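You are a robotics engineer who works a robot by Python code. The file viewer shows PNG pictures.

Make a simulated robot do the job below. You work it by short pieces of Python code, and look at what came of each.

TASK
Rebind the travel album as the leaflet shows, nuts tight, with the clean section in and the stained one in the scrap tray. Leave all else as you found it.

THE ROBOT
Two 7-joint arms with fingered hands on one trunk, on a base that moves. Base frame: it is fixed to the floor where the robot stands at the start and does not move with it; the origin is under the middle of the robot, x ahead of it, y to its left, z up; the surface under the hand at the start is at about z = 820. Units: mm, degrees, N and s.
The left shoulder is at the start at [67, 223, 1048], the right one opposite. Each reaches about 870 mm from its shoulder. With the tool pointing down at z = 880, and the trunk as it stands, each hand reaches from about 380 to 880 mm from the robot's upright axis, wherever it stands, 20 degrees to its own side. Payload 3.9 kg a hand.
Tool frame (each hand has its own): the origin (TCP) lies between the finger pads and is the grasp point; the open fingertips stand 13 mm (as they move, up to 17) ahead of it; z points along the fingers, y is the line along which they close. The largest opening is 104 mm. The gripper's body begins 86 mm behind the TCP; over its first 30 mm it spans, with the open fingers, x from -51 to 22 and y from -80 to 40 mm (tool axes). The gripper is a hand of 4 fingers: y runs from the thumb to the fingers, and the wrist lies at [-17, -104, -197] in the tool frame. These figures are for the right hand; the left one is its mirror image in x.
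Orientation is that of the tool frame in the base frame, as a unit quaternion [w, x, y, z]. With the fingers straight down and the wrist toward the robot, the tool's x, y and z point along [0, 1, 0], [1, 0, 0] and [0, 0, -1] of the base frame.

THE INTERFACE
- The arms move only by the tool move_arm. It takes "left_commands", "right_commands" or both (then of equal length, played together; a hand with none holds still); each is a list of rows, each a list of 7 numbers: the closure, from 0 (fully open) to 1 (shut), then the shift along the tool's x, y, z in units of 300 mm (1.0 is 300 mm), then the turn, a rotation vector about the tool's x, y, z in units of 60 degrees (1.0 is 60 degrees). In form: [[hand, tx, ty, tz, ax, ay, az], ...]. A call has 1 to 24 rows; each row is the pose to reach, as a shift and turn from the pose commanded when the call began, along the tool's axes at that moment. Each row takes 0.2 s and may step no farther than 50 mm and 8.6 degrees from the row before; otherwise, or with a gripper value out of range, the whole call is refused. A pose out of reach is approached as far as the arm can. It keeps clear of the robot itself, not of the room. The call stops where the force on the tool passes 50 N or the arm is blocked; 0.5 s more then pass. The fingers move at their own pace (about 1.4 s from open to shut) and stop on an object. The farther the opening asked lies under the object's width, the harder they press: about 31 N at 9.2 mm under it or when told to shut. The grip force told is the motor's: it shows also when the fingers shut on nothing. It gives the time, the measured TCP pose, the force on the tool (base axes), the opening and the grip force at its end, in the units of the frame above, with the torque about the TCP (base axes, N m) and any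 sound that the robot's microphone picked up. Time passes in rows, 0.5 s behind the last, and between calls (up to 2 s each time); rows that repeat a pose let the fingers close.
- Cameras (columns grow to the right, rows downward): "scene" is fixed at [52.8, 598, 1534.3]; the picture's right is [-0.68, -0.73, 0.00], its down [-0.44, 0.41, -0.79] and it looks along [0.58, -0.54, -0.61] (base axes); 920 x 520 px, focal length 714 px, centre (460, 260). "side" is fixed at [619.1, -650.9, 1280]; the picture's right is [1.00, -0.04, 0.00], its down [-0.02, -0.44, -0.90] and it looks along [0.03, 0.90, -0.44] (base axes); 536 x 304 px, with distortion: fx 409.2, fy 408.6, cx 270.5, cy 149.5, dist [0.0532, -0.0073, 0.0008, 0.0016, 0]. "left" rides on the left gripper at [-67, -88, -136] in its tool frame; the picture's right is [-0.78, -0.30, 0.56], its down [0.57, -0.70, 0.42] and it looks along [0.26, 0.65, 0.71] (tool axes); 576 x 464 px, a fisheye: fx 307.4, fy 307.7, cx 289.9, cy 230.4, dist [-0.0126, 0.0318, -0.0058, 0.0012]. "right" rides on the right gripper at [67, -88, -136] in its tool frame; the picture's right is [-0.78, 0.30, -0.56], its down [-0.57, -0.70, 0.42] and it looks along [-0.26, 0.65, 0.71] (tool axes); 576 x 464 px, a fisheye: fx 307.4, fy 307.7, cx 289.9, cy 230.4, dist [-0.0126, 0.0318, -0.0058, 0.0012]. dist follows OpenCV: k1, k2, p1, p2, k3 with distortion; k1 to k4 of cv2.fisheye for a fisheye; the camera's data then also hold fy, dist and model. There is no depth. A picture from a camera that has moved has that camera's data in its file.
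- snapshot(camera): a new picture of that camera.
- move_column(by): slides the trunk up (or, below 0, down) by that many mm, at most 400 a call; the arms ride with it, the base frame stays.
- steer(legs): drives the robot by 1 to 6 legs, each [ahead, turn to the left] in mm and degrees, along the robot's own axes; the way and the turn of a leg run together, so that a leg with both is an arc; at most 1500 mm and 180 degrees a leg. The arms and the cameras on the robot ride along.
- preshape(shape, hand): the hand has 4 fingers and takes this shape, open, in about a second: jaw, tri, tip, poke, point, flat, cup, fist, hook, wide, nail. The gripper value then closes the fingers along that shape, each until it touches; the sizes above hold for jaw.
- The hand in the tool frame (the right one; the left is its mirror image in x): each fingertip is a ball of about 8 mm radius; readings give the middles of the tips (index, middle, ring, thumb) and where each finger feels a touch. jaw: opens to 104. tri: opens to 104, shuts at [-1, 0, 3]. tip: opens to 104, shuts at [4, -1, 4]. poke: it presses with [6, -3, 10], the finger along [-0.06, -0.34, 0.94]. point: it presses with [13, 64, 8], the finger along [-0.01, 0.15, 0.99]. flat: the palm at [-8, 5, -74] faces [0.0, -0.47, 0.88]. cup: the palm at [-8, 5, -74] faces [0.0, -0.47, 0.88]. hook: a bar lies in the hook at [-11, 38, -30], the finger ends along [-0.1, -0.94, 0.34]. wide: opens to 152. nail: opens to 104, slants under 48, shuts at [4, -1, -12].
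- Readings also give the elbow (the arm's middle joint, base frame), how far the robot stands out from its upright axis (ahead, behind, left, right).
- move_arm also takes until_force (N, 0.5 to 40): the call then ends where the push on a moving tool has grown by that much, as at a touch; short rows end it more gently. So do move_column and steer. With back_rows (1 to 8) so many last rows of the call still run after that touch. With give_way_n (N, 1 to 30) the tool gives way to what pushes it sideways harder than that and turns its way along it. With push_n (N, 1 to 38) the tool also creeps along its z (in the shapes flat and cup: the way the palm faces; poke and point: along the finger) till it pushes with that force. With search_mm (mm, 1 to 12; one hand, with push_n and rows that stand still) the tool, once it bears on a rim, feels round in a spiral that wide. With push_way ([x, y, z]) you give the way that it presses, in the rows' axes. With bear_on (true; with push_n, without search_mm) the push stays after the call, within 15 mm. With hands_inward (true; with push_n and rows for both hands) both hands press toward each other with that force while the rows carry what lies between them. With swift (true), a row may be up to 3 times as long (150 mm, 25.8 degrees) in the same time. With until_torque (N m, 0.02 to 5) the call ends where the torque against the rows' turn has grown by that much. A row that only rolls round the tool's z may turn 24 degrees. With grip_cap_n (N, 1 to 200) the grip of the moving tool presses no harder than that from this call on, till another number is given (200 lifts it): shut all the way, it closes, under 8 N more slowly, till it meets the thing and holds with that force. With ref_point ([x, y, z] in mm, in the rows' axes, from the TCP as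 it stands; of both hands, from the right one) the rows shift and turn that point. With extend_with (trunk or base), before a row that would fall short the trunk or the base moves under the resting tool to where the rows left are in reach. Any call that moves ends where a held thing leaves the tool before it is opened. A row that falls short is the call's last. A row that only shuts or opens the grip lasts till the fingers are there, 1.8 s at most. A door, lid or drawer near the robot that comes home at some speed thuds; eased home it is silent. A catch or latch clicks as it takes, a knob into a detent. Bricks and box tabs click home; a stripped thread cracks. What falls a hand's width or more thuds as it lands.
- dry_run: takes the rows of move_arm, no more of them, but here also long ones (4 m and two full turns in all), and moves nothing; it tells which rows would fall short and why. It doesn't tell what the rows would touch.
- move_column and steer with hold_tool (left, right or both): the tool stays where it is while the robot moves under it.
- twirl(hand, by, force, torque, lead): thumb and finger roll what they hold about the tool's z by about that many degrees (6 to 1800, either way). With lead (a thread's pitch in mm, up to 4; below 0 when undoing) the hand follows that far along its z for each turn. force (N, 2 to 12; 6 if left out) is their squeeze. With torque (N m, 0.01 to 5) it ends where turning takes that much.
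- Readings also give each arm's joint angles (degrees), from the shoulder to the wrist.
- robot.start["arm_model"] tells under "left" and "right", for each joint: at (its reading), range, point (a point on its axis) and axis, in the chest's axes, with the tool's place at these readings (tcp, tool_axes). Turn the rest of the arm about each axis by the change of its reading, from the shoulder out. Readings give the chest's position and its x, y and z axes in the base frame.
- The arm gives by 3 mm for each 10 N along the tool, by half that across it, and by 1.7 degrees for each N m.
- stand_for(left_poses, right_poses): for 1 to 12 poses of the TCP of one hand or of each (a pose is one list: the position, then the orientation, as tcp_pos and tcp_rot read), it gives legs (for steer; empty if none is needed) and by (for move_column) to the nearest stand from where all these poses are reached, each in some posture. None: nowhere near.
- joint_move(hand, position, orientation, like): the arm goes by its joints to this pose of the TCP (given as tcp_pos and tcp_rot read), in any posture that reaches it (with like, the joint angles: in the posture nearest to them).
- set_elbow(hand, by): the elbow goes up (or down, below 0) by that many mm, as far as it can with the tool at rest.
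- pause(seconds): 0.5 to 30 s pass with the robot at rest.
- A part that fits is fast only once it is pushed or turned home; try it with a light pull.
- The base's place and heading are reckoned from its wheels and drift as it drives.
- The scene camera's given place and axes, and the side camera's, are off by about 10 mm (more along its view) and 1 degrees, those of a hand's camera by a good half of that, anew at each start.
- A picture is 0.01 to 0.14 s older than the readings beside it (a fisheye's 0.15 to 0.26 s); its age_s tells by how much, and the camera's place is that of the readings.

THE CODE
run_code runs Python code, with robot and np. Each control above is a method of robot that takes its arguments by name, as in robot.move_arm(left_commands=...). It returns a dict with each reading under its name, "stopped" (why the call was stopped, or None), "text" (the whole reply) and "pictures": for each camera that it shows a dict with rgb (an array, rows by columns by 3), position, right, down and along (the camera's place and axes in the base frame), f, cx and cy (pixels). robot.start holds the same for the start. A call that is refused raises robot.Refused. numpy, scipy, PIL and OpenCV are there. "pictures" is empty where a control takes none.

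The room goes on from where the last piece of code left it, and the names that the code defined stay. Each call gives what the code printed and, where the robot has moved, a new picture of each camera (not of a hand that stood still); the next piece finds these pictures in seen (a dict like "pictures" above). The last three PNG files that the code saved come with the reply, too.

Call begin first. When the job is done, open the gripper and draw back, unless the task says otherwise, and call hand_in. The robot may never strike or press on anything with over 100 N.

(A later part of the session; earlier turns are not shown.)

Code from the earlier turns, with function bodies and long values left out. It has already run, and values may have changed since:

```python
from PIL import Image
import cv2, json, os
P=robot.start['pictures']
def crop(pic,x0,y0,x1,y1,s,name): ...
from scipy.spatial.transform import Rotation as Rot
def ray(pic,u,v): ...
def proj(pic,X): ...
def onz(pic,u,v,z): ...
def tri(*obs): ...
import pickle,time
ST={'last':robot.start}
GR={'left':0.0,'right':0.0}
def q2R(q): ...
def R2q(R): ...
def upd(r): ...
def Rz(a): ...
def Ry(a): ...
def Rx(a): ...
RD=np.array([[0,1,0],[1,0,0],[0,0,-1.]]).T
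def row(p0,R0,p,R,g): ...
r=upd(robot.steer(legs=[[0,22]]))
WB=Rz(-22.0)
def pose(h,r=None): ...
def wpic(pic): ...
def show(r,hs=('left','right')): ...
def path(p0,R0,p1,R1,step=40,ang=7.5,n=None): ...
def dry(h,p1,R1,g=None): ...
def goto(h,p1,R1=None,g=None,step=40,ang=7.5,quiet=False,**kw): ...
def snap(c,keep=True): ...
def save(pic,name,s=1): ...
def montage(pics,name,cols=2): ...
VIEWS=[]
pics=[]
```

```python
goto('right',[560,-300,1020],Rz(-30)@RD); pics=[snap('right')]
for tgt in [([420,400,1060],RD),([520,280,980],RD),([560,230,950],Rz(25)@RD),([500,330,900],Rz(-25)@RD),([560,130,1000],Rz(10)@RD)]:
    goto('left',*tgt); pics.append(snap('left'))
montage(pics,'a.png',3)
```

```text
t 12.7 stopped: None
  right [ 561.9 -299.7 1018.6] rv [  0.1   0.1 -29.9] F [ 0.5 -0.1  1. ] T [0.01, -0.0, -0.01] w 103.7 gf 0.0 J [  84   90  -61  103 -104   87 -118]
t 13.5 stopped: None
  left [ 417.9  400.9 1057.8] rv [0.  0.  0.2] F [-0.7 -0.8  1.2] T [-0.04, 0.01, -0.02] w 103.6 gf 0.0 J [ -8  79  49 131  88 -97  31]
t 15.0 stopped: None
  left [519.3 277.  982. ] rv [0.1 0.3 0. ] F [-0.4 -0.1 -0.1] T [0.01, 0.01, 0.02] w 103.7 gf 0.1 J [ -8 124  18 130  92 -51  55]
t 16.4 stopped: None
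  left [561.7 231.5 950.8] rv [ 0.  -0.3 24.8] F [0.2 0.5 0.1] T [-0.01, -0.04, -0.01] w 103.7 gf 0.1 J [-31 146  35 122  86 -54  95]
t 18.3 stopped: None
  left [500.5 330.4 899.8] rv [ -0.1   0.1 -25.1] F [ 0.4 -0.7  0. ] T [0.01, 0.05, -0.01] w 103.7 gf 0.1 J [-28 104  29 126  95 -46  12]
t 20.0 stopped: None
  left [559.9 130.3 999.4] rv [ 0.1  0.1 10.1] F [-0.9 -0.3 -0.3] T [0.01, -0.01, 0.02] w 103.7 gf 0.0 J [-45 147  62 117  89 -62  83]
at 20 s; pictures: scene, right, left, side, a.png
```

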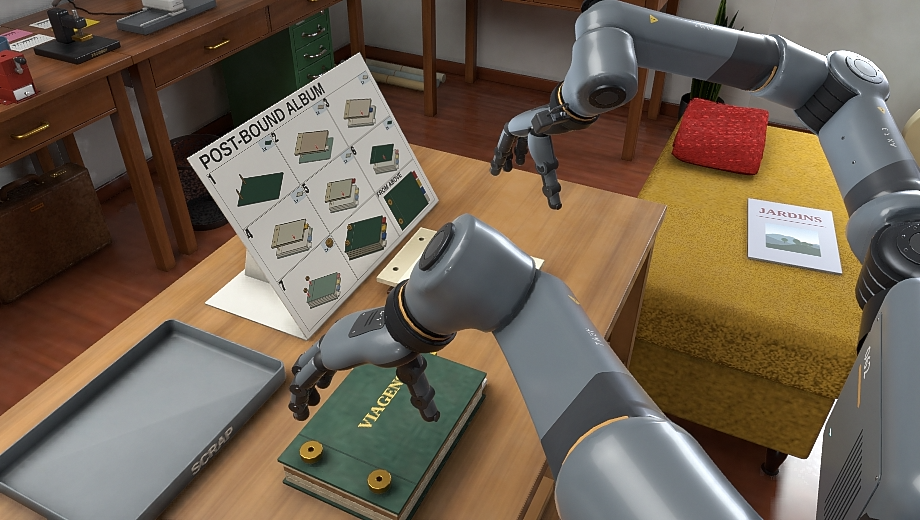

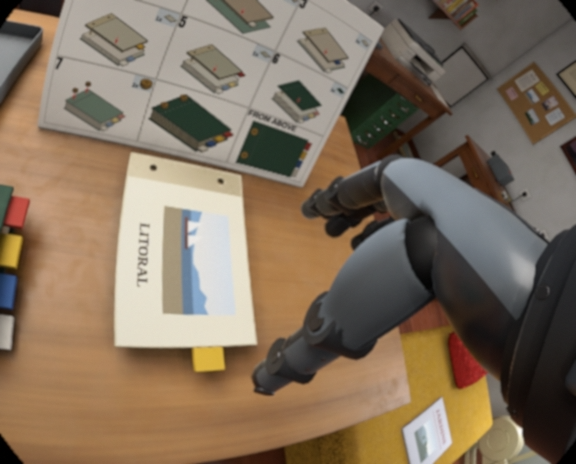

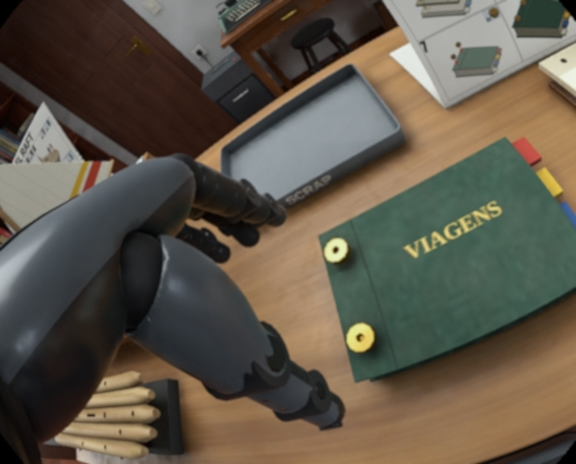

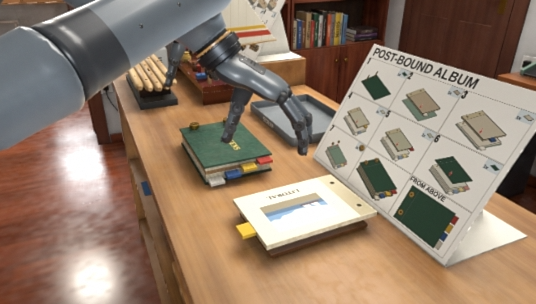

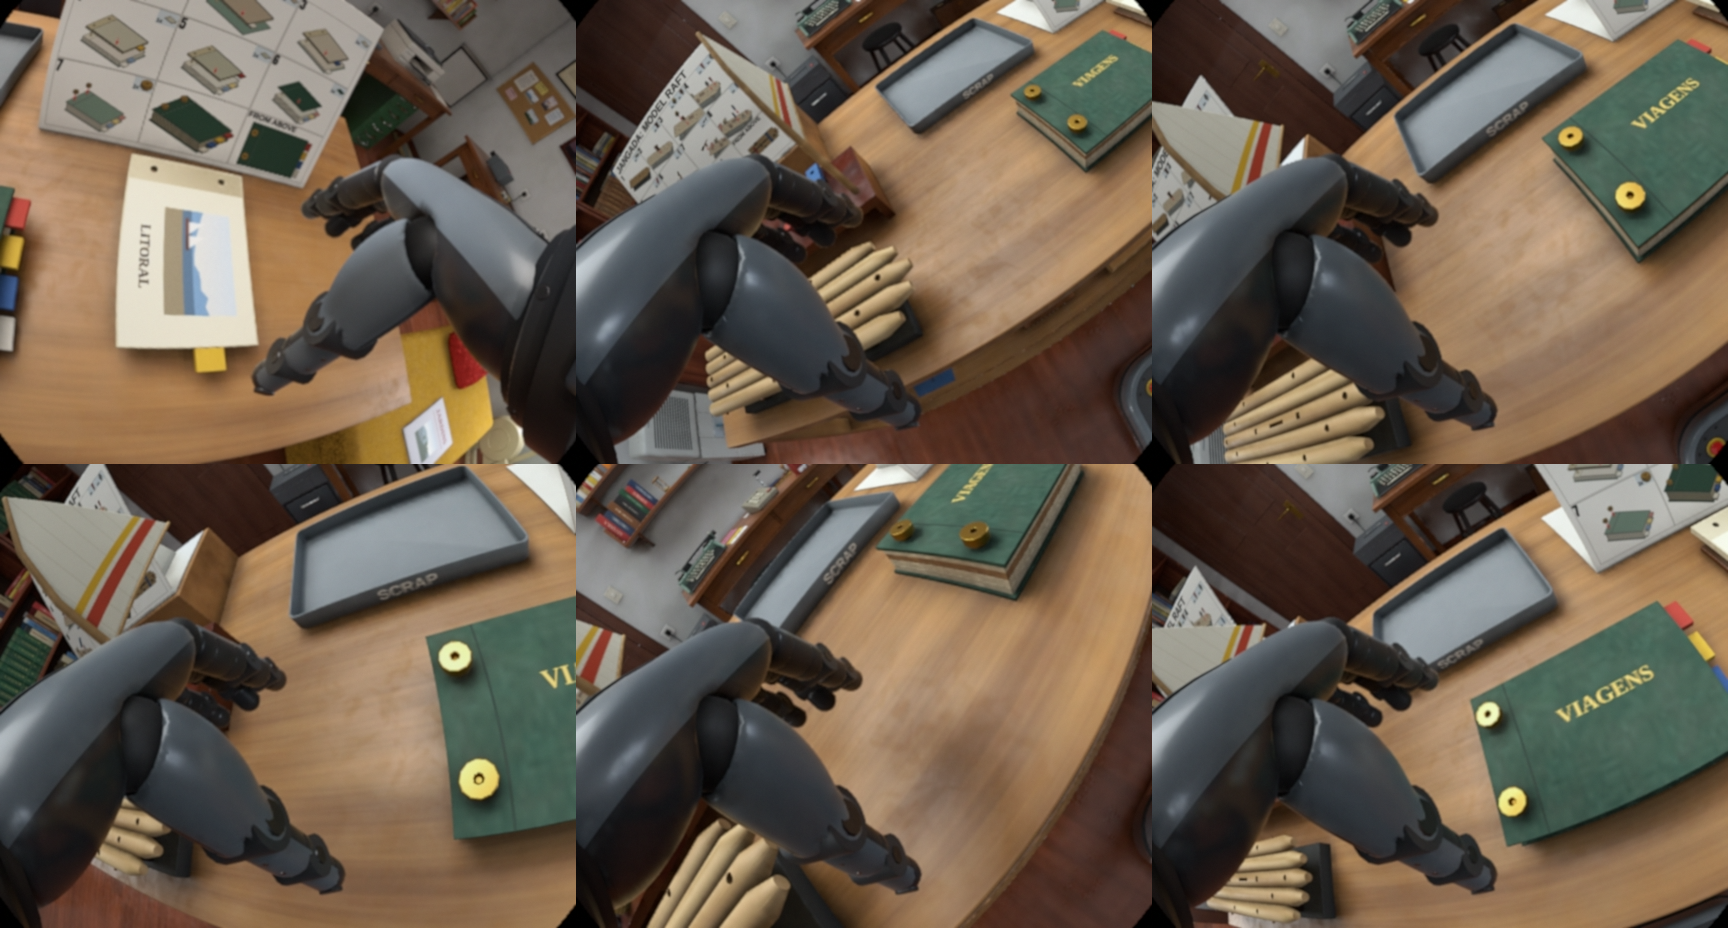

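```python
SC=wpic(P['scene']); SD=wpic(P['side']); SC['cam']='scene'; SD['cam']='side'
SC1=snap('scene'); SC1['cam']='scene'
def handmask(c):
    m=np.ones((464,576),np.uint8)*255
    if c=='right': poly=[(245,395),(250,360),(300,320),(330,270),(320,240),(295,215),(305,190),(390,148),(450,160),(576,225),(576,464),(520,464),(490,380),(440,310),(370,365),(300,395)]
    else: poly=[(350,400),(345,432),(310,435),(200,400),(140,360),(60,430),(50,464),(0,464),(0,230),(100,175),(185,148),(260,180),(292,215),(265,250),(232,268),(280,325),(330,370)]
    cv2.fillPoly(m,[np.array(poly,np.int32)],0)
    yy,xx=np.mgrid[:464,:576]; m[np.hypot(xx-290,yy-230)>335]=0
    return m
HM={c:handmask(c) for c in('left','right')}
def rect(pic,o,ex,ey,w,h,res=1.0,mask=False):
    ii,jj=np.meshgrid(np.arange(w),np.arange(h))
    X=np.array(o,float)+ii[...,None]*res*np.array(ex,float)+jj[...,None]*res*np.array(ey,float)
    uv=proj(pic,X.reshape(-1,3)).reshape(h,w,2).astype(np.float32)
    im=cv2.remap(pic['rgb'],uv[...,0],uv[...,1],cv2.INTER_CUBIC)
    if mask:
        m=HM.get(pic.get('cam'),np.ones(pic['rgb'].shape[:2],np.uint8)*255)
        mm=cv2.remap(m,uv[...,0],uv[...,1],cv2.INTER_NEAREST)
        mm[((X-pic['position'])@pic['along'])<=0]=0
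        return im,mm
    return im
def top(pic,x0,x1,y0,y1,z,res=0.5,grid=0,mask=False):
    # picture up = +x, picture left = +y
    w=int((y1-y0)/res); h=int((x1-x0)/res)
    out=rect(pic,[x1,y1,z],[0,-1,0],[-1,0,0],w,h,res,mask)
    if grid:
        out=out.copy()
        for x in range(int(np.ceil(x0/grid)*grid),int(x1),grid):
            j=int(round((x1-x)/res)); cv2.line(out,(0,j),(10,j),(255,0,255),1); cv2.putText(out,str(x),(12,j+4),0,0.35,(255,0,255),1)
            for y in range(int(np.ceil(y0/grid)*grid),int(y1),grid):
                i=int(round((y1-y)/res)); cv2.circle(out,(i,j),1,(255,0,255),-1)
        for y in range(int(np.ceil(y0/grid)*grid),int(y1),grid):
            i=int(round((y1-y)/res)); cv2.line(out,(i,0),(i,8),(255,0,255),1); cv2.putText(out,str(y),(i-10,20),0,0.35,(255,0,255),1)
    return out
print(len(VIEWS),[v['cam'] for v in VIEWS])
montage([top(v,480,720,-130,200,865,0.8,50) for v in VIEWS+[SC,SD]],'a.png',4)
```

```text
14 ['right', 'left', 'right', 'right', 'right', 'right', 'right', 'right', 'right', 'left', 'left', 'left', 'left', 'left']
at 20 s; pictures: a.png
```

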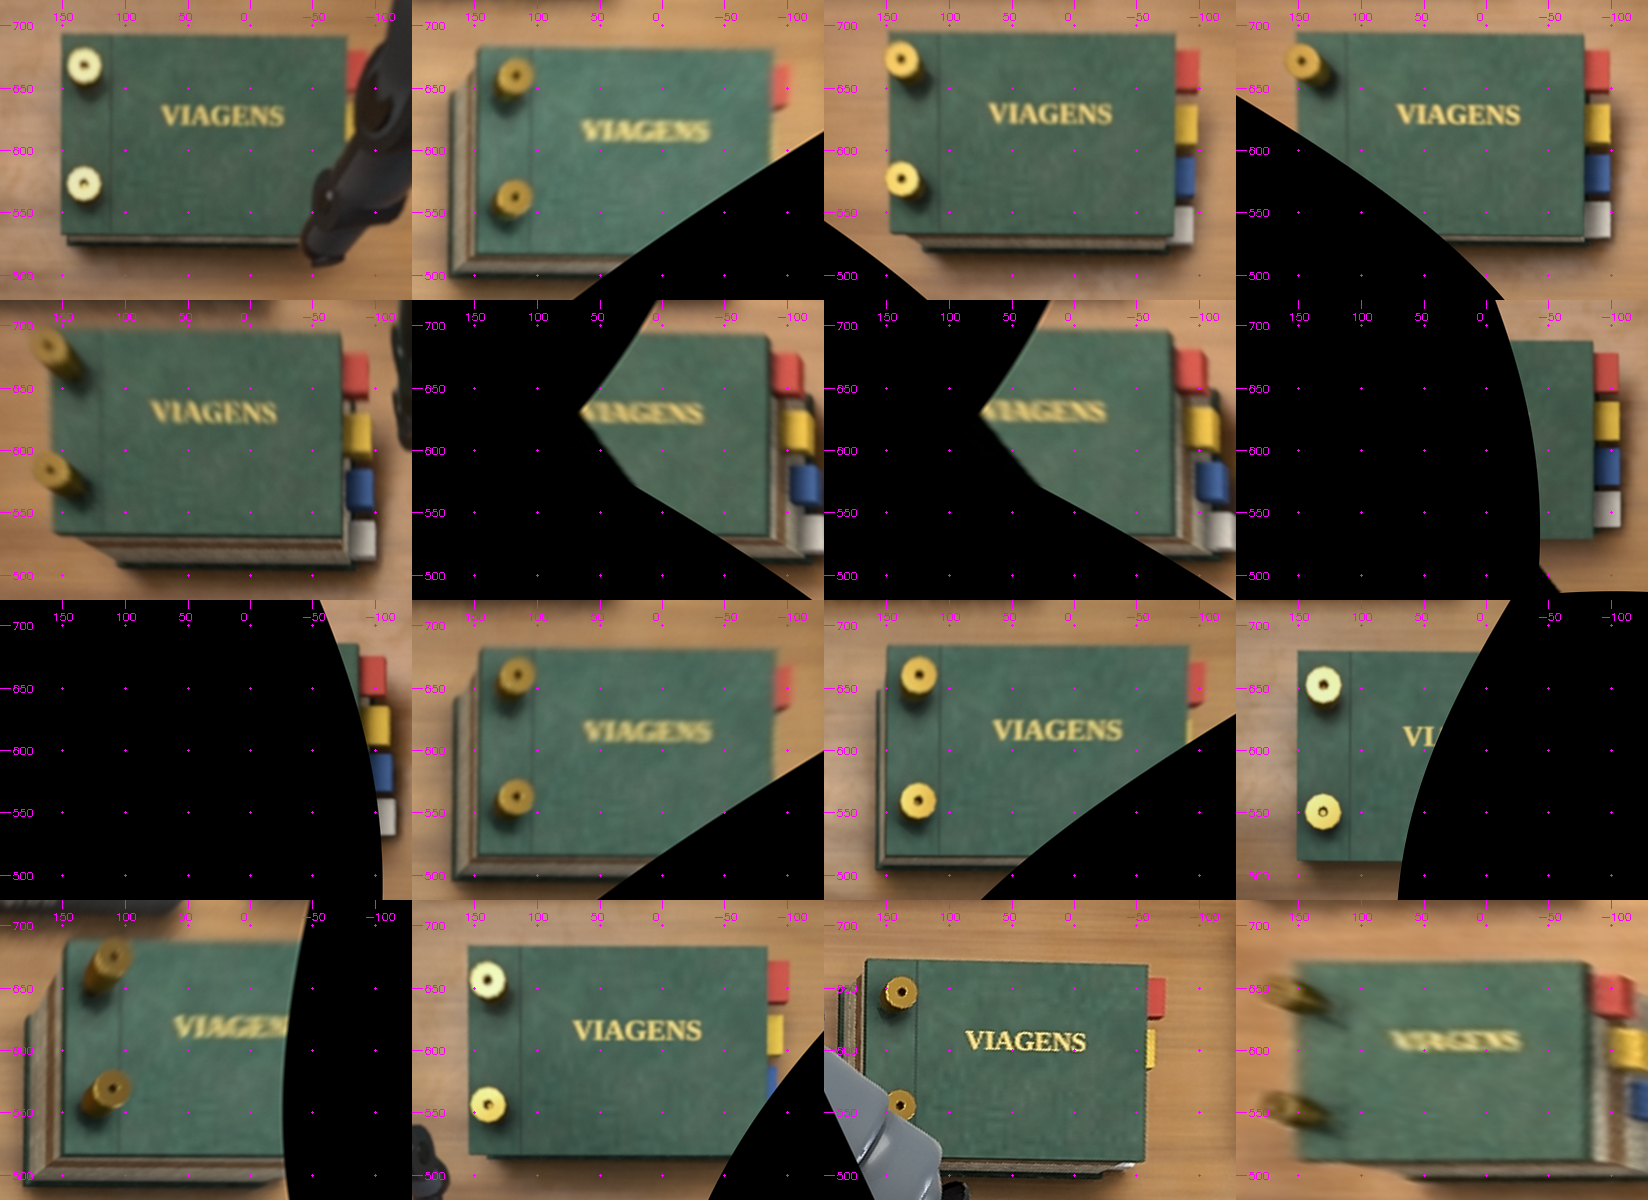

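```python
AM=robot.start['arm_model']
def chest():
    r=ST['last']; return WB@np.array(r['chest position']), WB@np.array(r['chest axes']).T
def rotax(a,t):
    K=np.array([[0,-a[2],a[1]],[a[2],0,-a[0]],[-a[1],a[0],0]]); return np.eye(3)+np.sin(t)*K+(1-np.cos(t))*K@K
AMn={h:dict(at=np.array(AM[h]['at']),pt=np.array(AM[h]['point']),ax=np.array(AM[h]['axis'])/np.linalg.norm(AM[h]['axis'],axis=1)[:,None],tcp=np.array(AM[h]['tcp']),R=np.array(AM[h]['tool_axes']).T,rng=np.array(AM[h]['range'])) for h in AM}
def fk(h,q,ch=None):
    m=AMn[h]; c,C=ch or chest(); R=C.copy(); t=c.copy(); pts=[]; axs=[]
    for i in range(7):
        pts.append(R@m['pt'][i]+t); axs.append(R@m['ax'][i])
        Ri=rotax(m['ax'][i],np.radians(q[i]-m['at'][i])); ti=m['pt'][i]-Ri@m['pt'][i]
        t=R@ti+t; R=R@Ri
    return R@m['tcp']+t,R@m['R'],np.array(pts),np.array(axs)
def ik(h,p,R,q0,ch=None,it=60):
    q=np.array(q0,float); rng=AMn[h]['rng']; ch=ch or chest()
    for _ in range(it):
        t,Rr,pts,axs=fk(h,q,ch)
        e=np.r_[(p-t)/300,Rot.from_matrix(R@Rr.T).as_rotvec()]
        if np.abs(e).max()<3e-4: return q,True
        J=np.vstack([np.cross(axs,t-pts).T/300,axs.T])
        dq=J.T@np.linalg.solve(J@J.T+1e-3*np.eye(6),e); dq*=min(1,0.5/np.abs(dq).max())
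        q=np.clip(q+np.degrees(dq),rng[:,0],rng[:,1])
    return q,False
def margin(h,q):
    rng=AMn[h]['rng']; return float(np.minimum(q-rng[:,0],rng[:,1]-q).min())
def sols(h,p,R,n=40,ch=None,seed=0):
    g=np.random.default_rng(seed); rng=AMn[h]['rng']; out=[]
    for _ in range(n):
        q,ok=ik(h,np.array(p,float),R,g.uniform(rng[:,0],rng[:,1]),ch)
        if ok: out.append((margin(h,q),q,fk(h,q,ch)[2][3]))
    out.sort(key=lambda a:-a[0]); return out
def Q(h): return np.array(ST['last'][h+'_joint angles'])
for h in ('left','right'): print(fk(h,Q(h))[0],pose(h)[0],fk(h,Q(h))[2][3],WB@np.array(ST['last'][h+'_elbow']))
print(chest())
pl=[]
for tgt in [([540,200,980],Ry(-25)@RD),([540,260,930],Rx(-25)@Rz(-10)@RD),([520,300,930],Rz(-45)@Ry(-25)@RD),([560,220,1000],Rx(20)@RD),([520,330,1030],Ry(15)@RD)]:
    t=dry('left',*tgt)['text'].split('\n')[0]; print(t)
    if t.startswith('every'): goto('left',*tgt); pl.append(snap('left'))
montage(pl,'a.png',3)
```

```text
[558.7 131.  998.6] [559.9 130.3 999.4] [ 208.6  377.6 1249.4] [ 206.8  375.6 1249.4]
[ 560.9 -299.2 1017.8] [ 561.2 -299.4 1018.6] [ 200.3 -473.4 1153.2] [ 199.3 -475.2 1154.1]
(array([  -0.4,    0.1, 1052.5]), array([[ 1., -0.,  0.],
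       [ 0.,  1., -0.],
       [-0.,  0.,  1.]]))
every row is in reach
t 21.4 stopped: None
  left [539.  201.1 979.5] rv [ -0.1 -25.1  -0.3] F [-0.   0.2 -0.9] T [0.01, -0.02, -0.03] w 103.7 gf 0.1 J [-47 120  46 140  32 -50  97]
every row is in reach
t 22.9 stopped: None
  left [540.9 258.5 929.6] rv [-25.3  -2.3  -9.9] F [-0.2  0.4  0.4] T [-0.01, 0.02, 0.01] w 103.7 gf 0.0 J [-47 116  46 120 113 -29  30]
every row is in reach
t 24.6 stopped: None
  left [519.2 301.  930.5] rv [ -9.6 -23.7 -44.3] F [ 0.5  0.2 -0.5] T [0.02, -0.01, 0.01] w 103.7 gf 0.0 J [-38 100  39 119 138 -31 -42]
every row is in reach
t 26.8 stopped: None
  left [ 560.8  219.2 1002. ] rv [20.1  0.1  0.2] F [ 0.   0.5 -0.3] T [-0.0, 0.02, 0.01] w 103.7 gf 0.0 J [-42 143  56 119  82 -67  62]
every row is in reach
t 28.0 stopped: None
  left [ 520.2  331.7 1027. ] rv [-0.5 14.7 -0.3] F [-0.2 -0.   0. ] T [0.04, -0.01, 0.03] w 103.7 gf 0.0 J [-40 124  56 107 110 -73  34]
at 28 s; pictures: scene, left, side, a.png
```

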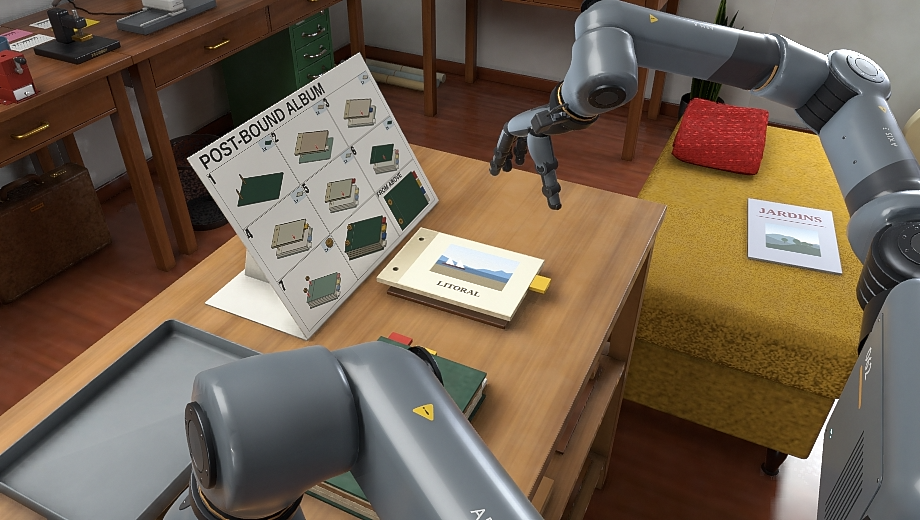

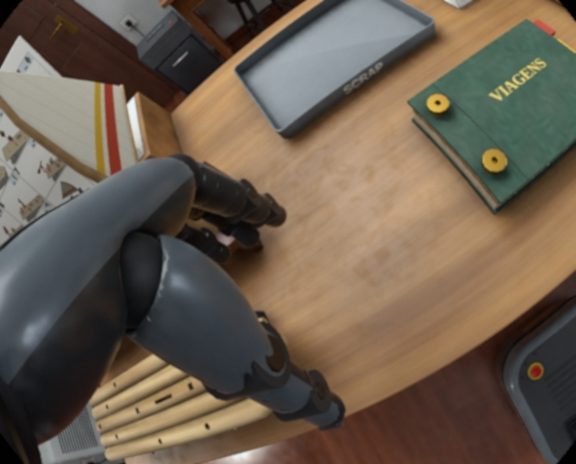

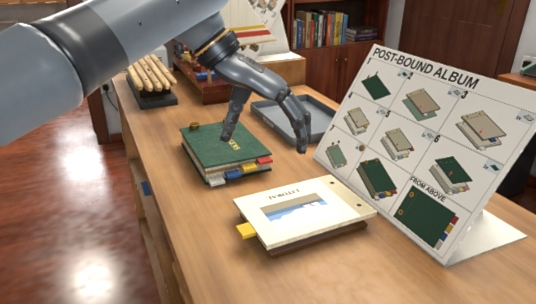

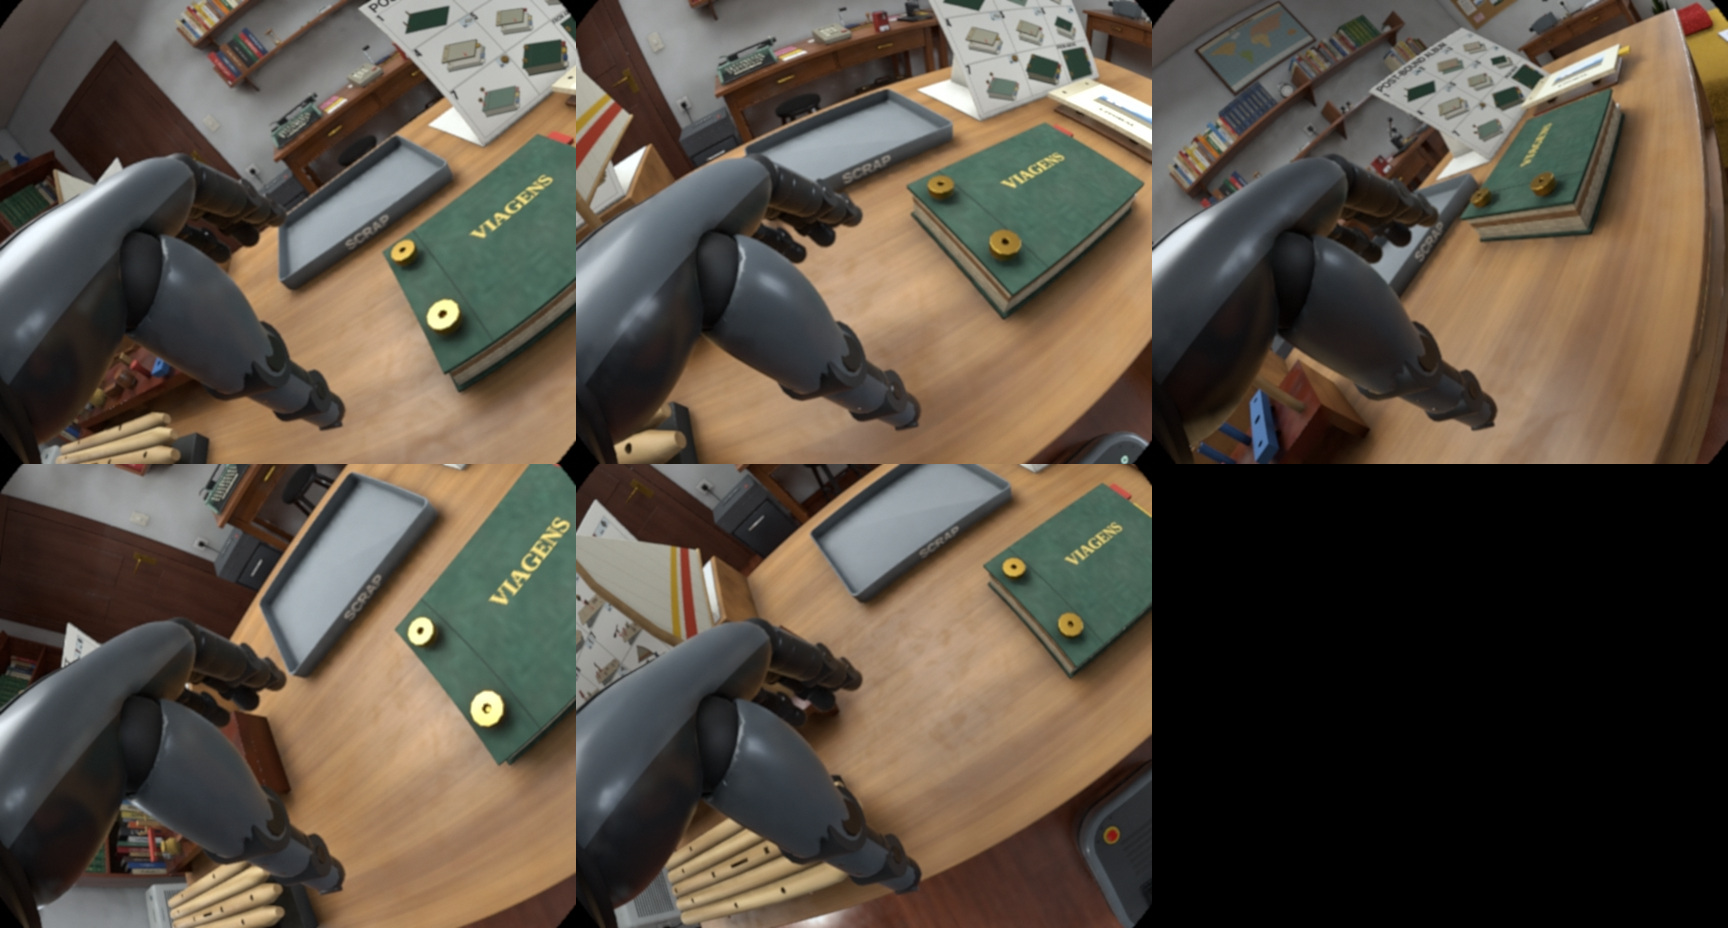

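```python
pl=[]
for tgt in [([540,-200,980],Rz(-15)@Ry(-25)@RD),([560,-170,930],Rx(30)@Rz(-10)@RD),([520,-130,1000],Rx(-20)@RD),([560,-60,1000],Rz(-20)@Ry(15)@RD),([540,-330,930],Rz(-30)@Ry(-30)@RD),([640,-180,1000],Rz(-50)@Ry(-10)@RD)]:
    t=dry('right',*tgt)['text'].split('\n')[0]; print(t)
    if t.startswith('every'): goto('right',*tgt); pl.append(snap('right'))
montage(pl,'a.png',3)
```

```text
every row is in reach
t 29.4 stopped: None
  right [ 540.5 -199.6  983.2] rv [ -3.3 -25.1 -15.1] F [-0.5  0.  -0.6] T [0.03, -0.02, -0.01] w 103.7 gf 0.0 J [  81   89  -61  132 -131   80  -98]
every row is in reach
t 31.1 stopped: None
  right [ 558.5 -172.7  928.3] rv [30.3  2.9 -9.6] F [ 0.2 -0.2  0.3] T [0.03, 0.02, 0.0] w 103.7 gf 0.1 J [  68   92  -65  110  -85   44 -124]
every row is in reach
t 33.0 stopped: None
  right [ 518.9 -128.6 1000.2] rv [-20.   -0.2   0.1] F [-0.1  0.3 -0.3] T [0.01, -0.0, 0.01] w 103.7 gf 0.1 J [  98   67  -69  110 -110   97 -126]
every row is in reach
t 34.6 stopped: None
  right [560.3 -60.  999.9] rv [  2.5  14.7 -20.3] F [ 0.7 -0.8 -0.4] T [0.01, -0.01, -0.02] w 103.7 gf 0.0 J [  95   53  -66   86  -98   97 -109]
every row is in reach
t 36.5 stopped: None
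  right [ 540.4 -328.3  928.6] rv [ -7.9 -29.1 -28.9] F [-0.8  0.7  0.8] T [0.0, 0.0, 0.0] w 103.7 gf 0.1 J [  76  102  -71  134 -145   76  -86]
every row is in reach
t 38.0 stopped: None
  right [ 641.7 -182.3 1002. ] rv [ -4.   -9.  -50.2] F [-0.2 -0.7 -0.1] T [0.02, -0.01, 0.03] w 103.7 gf 0.1 J [  93   56  -68   84 -126  106  -91]
at 38 s; pictures: scene, right, side, a.png
```

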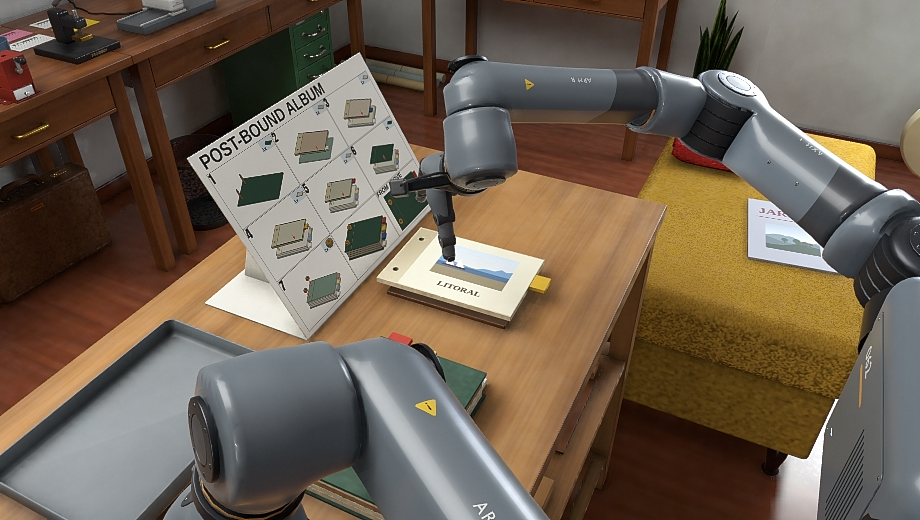

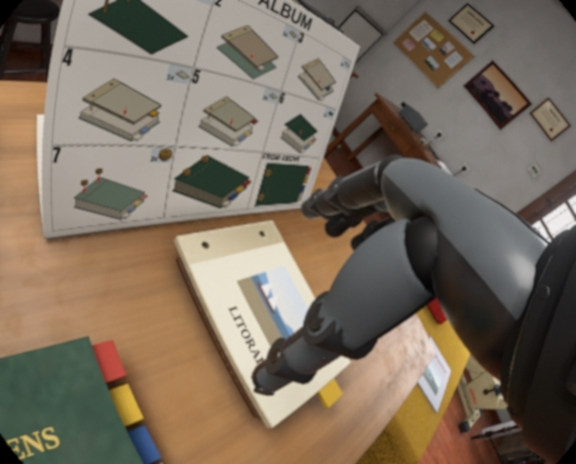

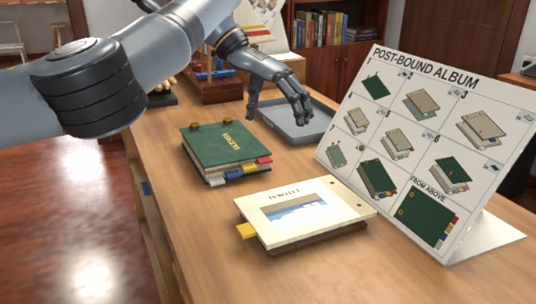

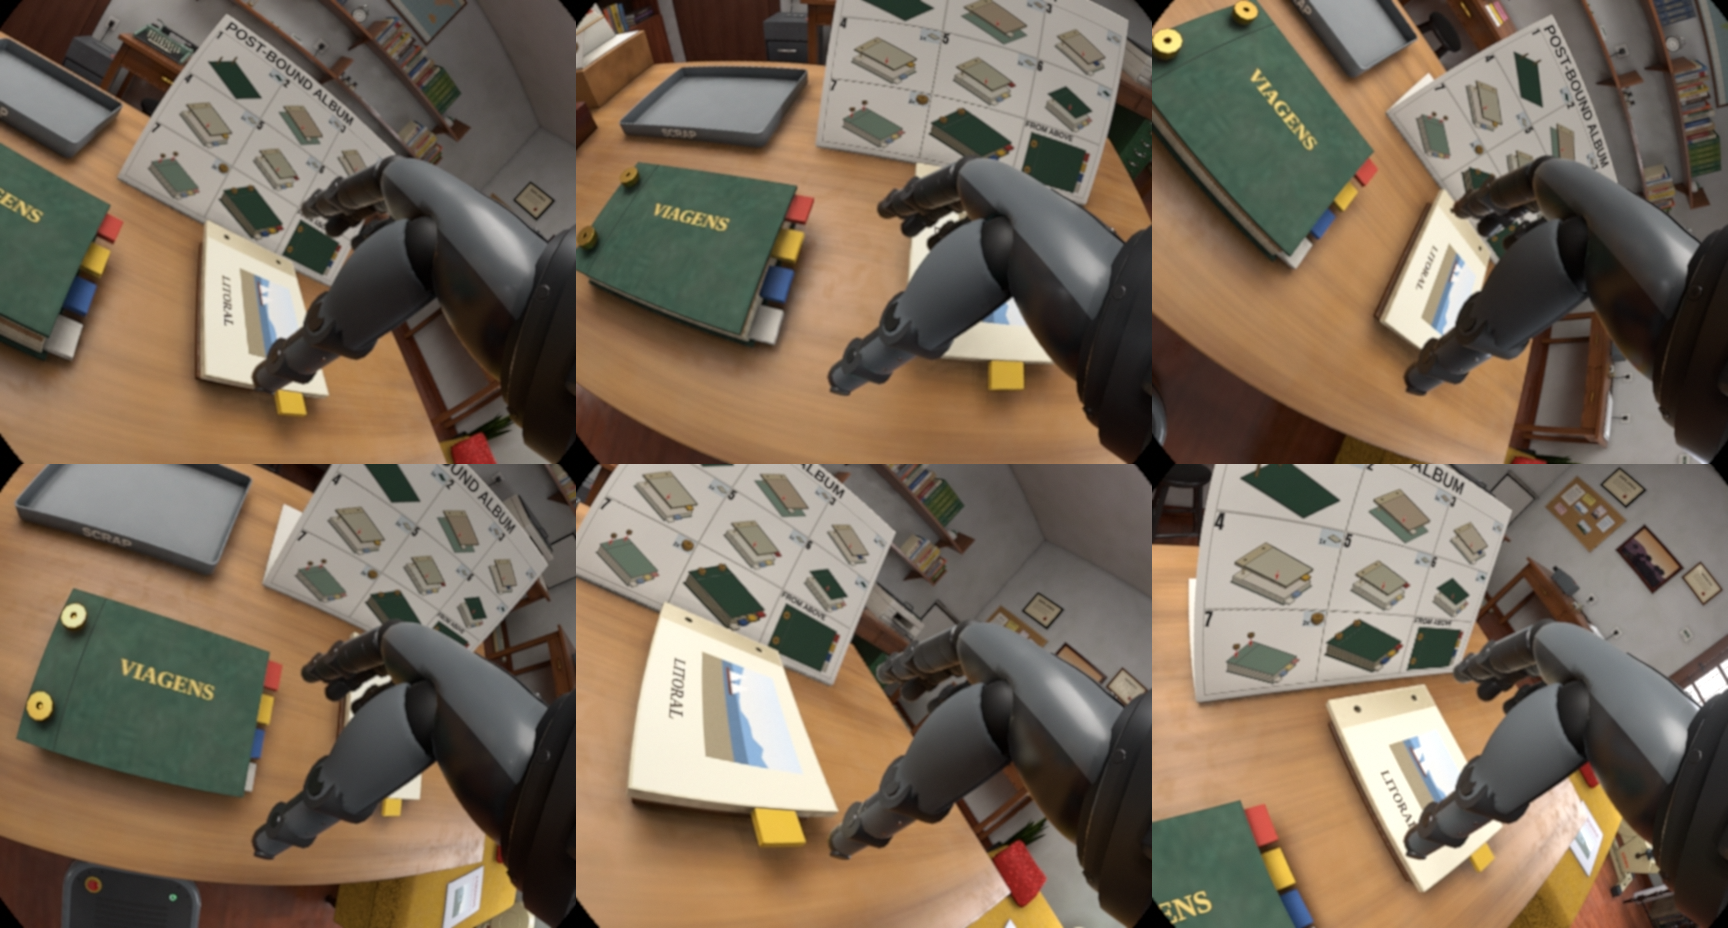

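```python
from scipy.optimize import least_squares
from scipy.sparse import lil_matrix
ALL=list(VIEWS)+[SC,SD]
CAL={c:np.zeros(6) for c in('left','right','scene','side')}
def corr(pic,cal=None,extra=None):
    cal=CAL[pic['cam']] if cal is None else cal
    if extra is not None: cal=cal+extra
    R=np.stack([pic['right'],pic['down'],pic['along']],1)
    U,_,Vt=np.linalg.svd(R); R=U@Vt
    d=dict(pic); d['position']=pic['position']+R@cal[:3]; R2=R@Rot.from_rotvec(np.radians(cal[3:])).as_matrix()
    d['right'],d['down'],d['along']=R2.T; return d
ez=np.array([145,0,259.]); ez/=np.linalg.norm(ez)
LM=[]  # pos, ex, ey, half size (mm), reference view
def addlm(X,ex,ey,hs,ref): LM.append(dict(X=np.array(X,float),ex=np.array(ex,float),ey=np.array(ey,float),hs=hs,ref=ref))
EX,EY=[0,-1,0],[-1,0,0]
for y in (52,20,-12): addlm([629,y,865],EX,EY,20,2)
addlm([693,-79,865],EX,EY,12,2)
for X in ([668,133,877],[572,133,877]): addlm(X,EX,EY,13,0)
def autolm(ref,o,ex,ey,w,h,hs,n,md):
    im,m=rect(corr(ALL[ref]),o,ex,ey,w,h,1.0,True); g=cv2.cvtColor(im,cv2.COLOR_RGB2GRAY)
    m=cv2.erode(m,np.ones((2*hs+1,2*hs+1),np.uint8),borderValue=0)
    cs=cv2.goodFeaturesToTrack(g,n,0.05,md,mask=m,blockSize=9)
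    for c in cs[:,0]: addlm(np.array(o)+c[0]*np.array(ex)+c[1]*np.array(ey),ex,ey,hs,ref)
    return im
i1=autolm(8,[775,-195,845],EX,EY,165,235,14,12,25)
i2=autolm(24,np.array([800,-62,820])+ez*250,[0,-1,0],-ez,400,250,22,22,35)
i3=autolm(2,np.array([800,-62,820])+ez*290,[0,-1,0],-ez,200,290,22,10,35)
def match(lm,pics,srch):
    res=0.7; hs=int(lm['hs']/res); s=int(srch/res)
    def patch(pic,n): return rect(pic,lm['X']-n*res*(lm['ex']+lm['ey']),lm['ex'],lm['ey'],2*n+1,2*n+1,res,True)
    out={}
    if 'uvref' in lm:   # keep the landmark on its reference pixel
        o,d=ray(pics[lm['ref']],*lm['uvref']); n=np.cross(lm['ex'],lm['ey']); lm['X']=o+d*((lm['X']-o)@n)/(d@n)
    else: lm['uvref']=proj(pics[lm['ref']],lm['X'])[0]
    T,_=patch(pics[lm['ref']],hs); T=cv2.GaussianBlur(T,(0,0),1.0).astype(np.float32)
    for i,pic in enumerate(pics):
        if i==lm['ref']: out[i]=lm['uvref']; continue
        v=lm['X']-pic['position']; n=np.cross(lm['ex'],lm['ey'])
        if abs(v@n)/np.linalg.norm(v)<0.42: continue
        I,m=patch(pic,hs+s)
        if m[hs+s,hs+s]==0: continue
        C=cv2.matchTemplate(cv2.GaussianBlur(I,(0,0),1.0).astype(np.float32),T,cv2.TM_CCOEFF_NORMED)
        j,k=np.unravel_index(C.argmax(),C.shape)
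        if C[j,k]<0.85 or min(j,k)==0 or max(j,k)==2*s or (m[j:j+2*hs+1,k:k+2*hs+1]==0).mean()>0.03: continue
        dj=0.5*(C[j-1,k]-C[j+1,k])/(C[j-1,k]-2*C[j,k]+C[j+1,k]); dk=0.5*(C[j,k-1]-C[j,k+1])/(C[j,k-1]-2*C[j,k]+C[j,k+1])
        out[i]=proj(pic,lm['X']+res*((k+dk-s)*lm['ex']+(j+dj-s)*lm['ey']))[0]
    return out
cams=['left','right','scene','side']
EXTRA=np.zeros((len(ALL),6))
def ba(OBS,sp=(0.6,0.1)):
    global EXTRA
    use=[k for k,o in enumerate(OBS) if len(o)>=3]; nv=len(ALL)
    byv=[[(a,OBS[k][i]) for a,k in enumerate(use) if i in OBS[k]] for i in range(nv)]
    idx=[np.array([a for a,_ in b],int) for b in byv]; uv=[np.array([u for _,u in b]).reshape(-1,2) for b in byv]
    x0=np.r_[np.concatenate([CAL[c] for c in cams]),EXTRA.ravel(),np.concatenate([LM[k]['X'] for k in use])]
    sg=np.concatenate([[6]*3+[0.7]*3]*2+[[14]*3+[1.3]*3]*2+[[sp[0]]*3+[sp[1]]*3]*nv)
    def f(x):
        X=x[24+6*nv:].reshape(-1,3); r=[]
        for i in range(nv):
            if len(idx[i]):
                c=cams.index(ALL[i]['cam']); r.append((proj(corr(ALL[i],x[6*c:6*c+6],x[24+6*i:30+6*i]),X[idx[i]])-uv[i]).ravel()/0.35)
        r=np.concatenate(r); r=np.sign(r)*np.sqrt(2*4*(np.sqrt(1+r*r/4)-1))
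        return np.r_[r,x[:24+6*nv]/sg]
    s=least_squares(f,x0,method='lm' if False else 'trf',max_nfev=15,x_scale='jac')
    x=s.x
    for c in range(4): CAL[cams[c]]=x[6*c:6*c+6]
    EXTRA=x[24:24+6*nv].reshape(-1,6)
    for a,k in enumerate(use): LM[k]['X']=x[24+6*nv+3*a:27+6*nv+3*a]
    n=sum(len(i) for i in idx); cov=np.linalg.inv(s.jac.T@s.jac)
    print('obs',n,'med res px',np.median(np.abs(s.fun[:2*n]))*0.35,[len(i) for i in idx])
    for c in range(4): print(cams[c],np.round(CAL[cams[c]],2).tolist(),'+-',np.round(np.sqrt(np.diag(cov))[6*c:6*c+6],2).tolist())
t0=time.time()
for srch in (28,8):
    pics=[corr(p,None,e) for p,e in zip(ALL,EXTRA)]
    OBS=[match(lm,pics,srch) for lm in LM]; ba(OBS); print(time.time()-t0)
print('extra sd',np.round(EXTRA.std(0),2).tolist())
for lm,o in zip(LM[:18],OBS): print(lm['X'],len(o))
```

```text
obs 578 med res px 0.07218753731994494 [8, 5, 25, 30, 17, 22, 24, 30, 30, 5, 7, 2, 1, 13, 24, 26, 31, 4, 4, 36, 26, 33, 32, 28, 36, 42, 37]
left [-0.56, -1.34, 11.96, -0.46, 0.13, 0.11] +- [0.86, 0.75, 0.71, 0.09, 0.09, 0.07]
right [-4.74, 1.4, -11.58, -0.69, -0.48, -0.57] +- [0.52, 0.67, 0.65, 0.07, 0.07, 0.07]
scene [4.77, -4.08, -5.2, 0.57, -0.39, -0.66] +- [1.85, 2.0, 1.73, 0.14, 0.14, 0.13]
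side [-4.93, -7.47, -0.28, -0.25, 0.58, 0.24] +- [2.33, 2.24, 1.76, 0.17, 0.18, 0.14]
39.98263216018677
obs 583 med res px 0.061655988186132736 [8, 5, 26, 30, 17, 22, 24, 30, 30, 5, 6, 2, 2, 12, 24, 26, 31, 4, 4, 36, 26, 33, 32, 28, 35, 42, 43]
left [-0.48, -1.32, 12.02, -0.45, 0.11, 0.11] +- [0.86, 0.76, 0.7, 0.09, 0.09, 0.07]
right [-4.72, 1.42, -11.65, -0.68, -0.49, -0.56] +- [0.52, 0.67, 0.65, 0.07, 0.07, 0.07]
scene [4.92, -3.92, -5.16, 0.58, -0.4, -0.66] +- [1.85, 2.0, 1.73, 0.14, 0.14, 0.13]
side [-4.97, -7.98, -0.45, -0.28, 0.57, 0.25] +- [2.06, 2.09, 1.67, 0.16, 0.16, 0.14]
56.548256397247314
extra sd [0.34, 0.69, 0.53, 0.1, 0.1, 0.11]
[613.4  59.5 866. ] 17
[613.7  27.5 865.9] 18
[613.8  -4.5 865.9] 19
[679.1 -72.3 863.9] 22
[652.4 138.  879.4] 7
[557.3 137.8 879.4] 8
[ 743.9 -226.1  854.5] 9
[ 745.8 -315.6  854.4] 8
[ 623.4 -222.6  855.1] 10
[ 657.5 -221.5  854.9] 11
[ 665.1 -276.8  854.9] 10
[ 574.8 -250.   855.2] 9
[ 690.5 -247.7  854.8] 10
[ 575.8 -292.9  855.2] 7
[ 691.3 -287.4  855. ] 10
[879.6 -71.3 971.5] 12
[844.8 -72.4 900. ] 1
[ 827.8 -116.3  882.8] 17
at 38 s; pictures: none, as the robot has not moved
```

```python
CP=[corr(p,None,e) for p,e in zip(ALL,EXTRA)]
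montage([top(CP[i],490,700,-120,180,866,0.4,20) for i in (0,22,13,2)],'a.png',2)
montage([top(CP[i],510,790,-370,-170,855,0.35,20) for i in (8,23,5)],'b.png',3)
def sideview(pic,o,ex,L,z0,z1,res=0.25,grid=10):
    w=int(L/res); h=int((z1-z0)/res); im=rect(pic,[o[0],o[1],z1],ex,[0,0,-1],w,h,res).copy()
    for z in range(int(np.ceil(z0/grid)*grid),int(z1),grid):
        j=int(round((z1-z)/res)); cv2.putText(im,str(z),(12,j+4),0,0.4,(255,0,255),1)
        for s in np.arange(0,L,20): cv2.circle(im,(int(s/res),j),1,(255,0,255),-1)
    k=int(np.argmax(np.abs(ex)))
    for s in np.arange(20,L,20): cv2.putText(im,str(int(round(o[k]+s*ex[k]))),(int(s/res)-10,10),0,0.4,(255,0,255),1)
    return im
montage([sideview(CP[16],(700,150),[-1,0,0],220,810,890),sideview(CP[12],(700,150),[-1,0,0],220,810,890),sideview(CP[5],(490,-90),[1,0,0],220,810,890),sideview(CP[26],(490,-90),[1,0,0],220,810,890),sideview(CP[25],(750,-195),[-1,0,0],220,810,890),sideview(CP[26],(540,-345),[1,0,0],220,810,890)],'c.png',2)
```

```text
at 38 s; pictures: a.png, b.png, c.png
```

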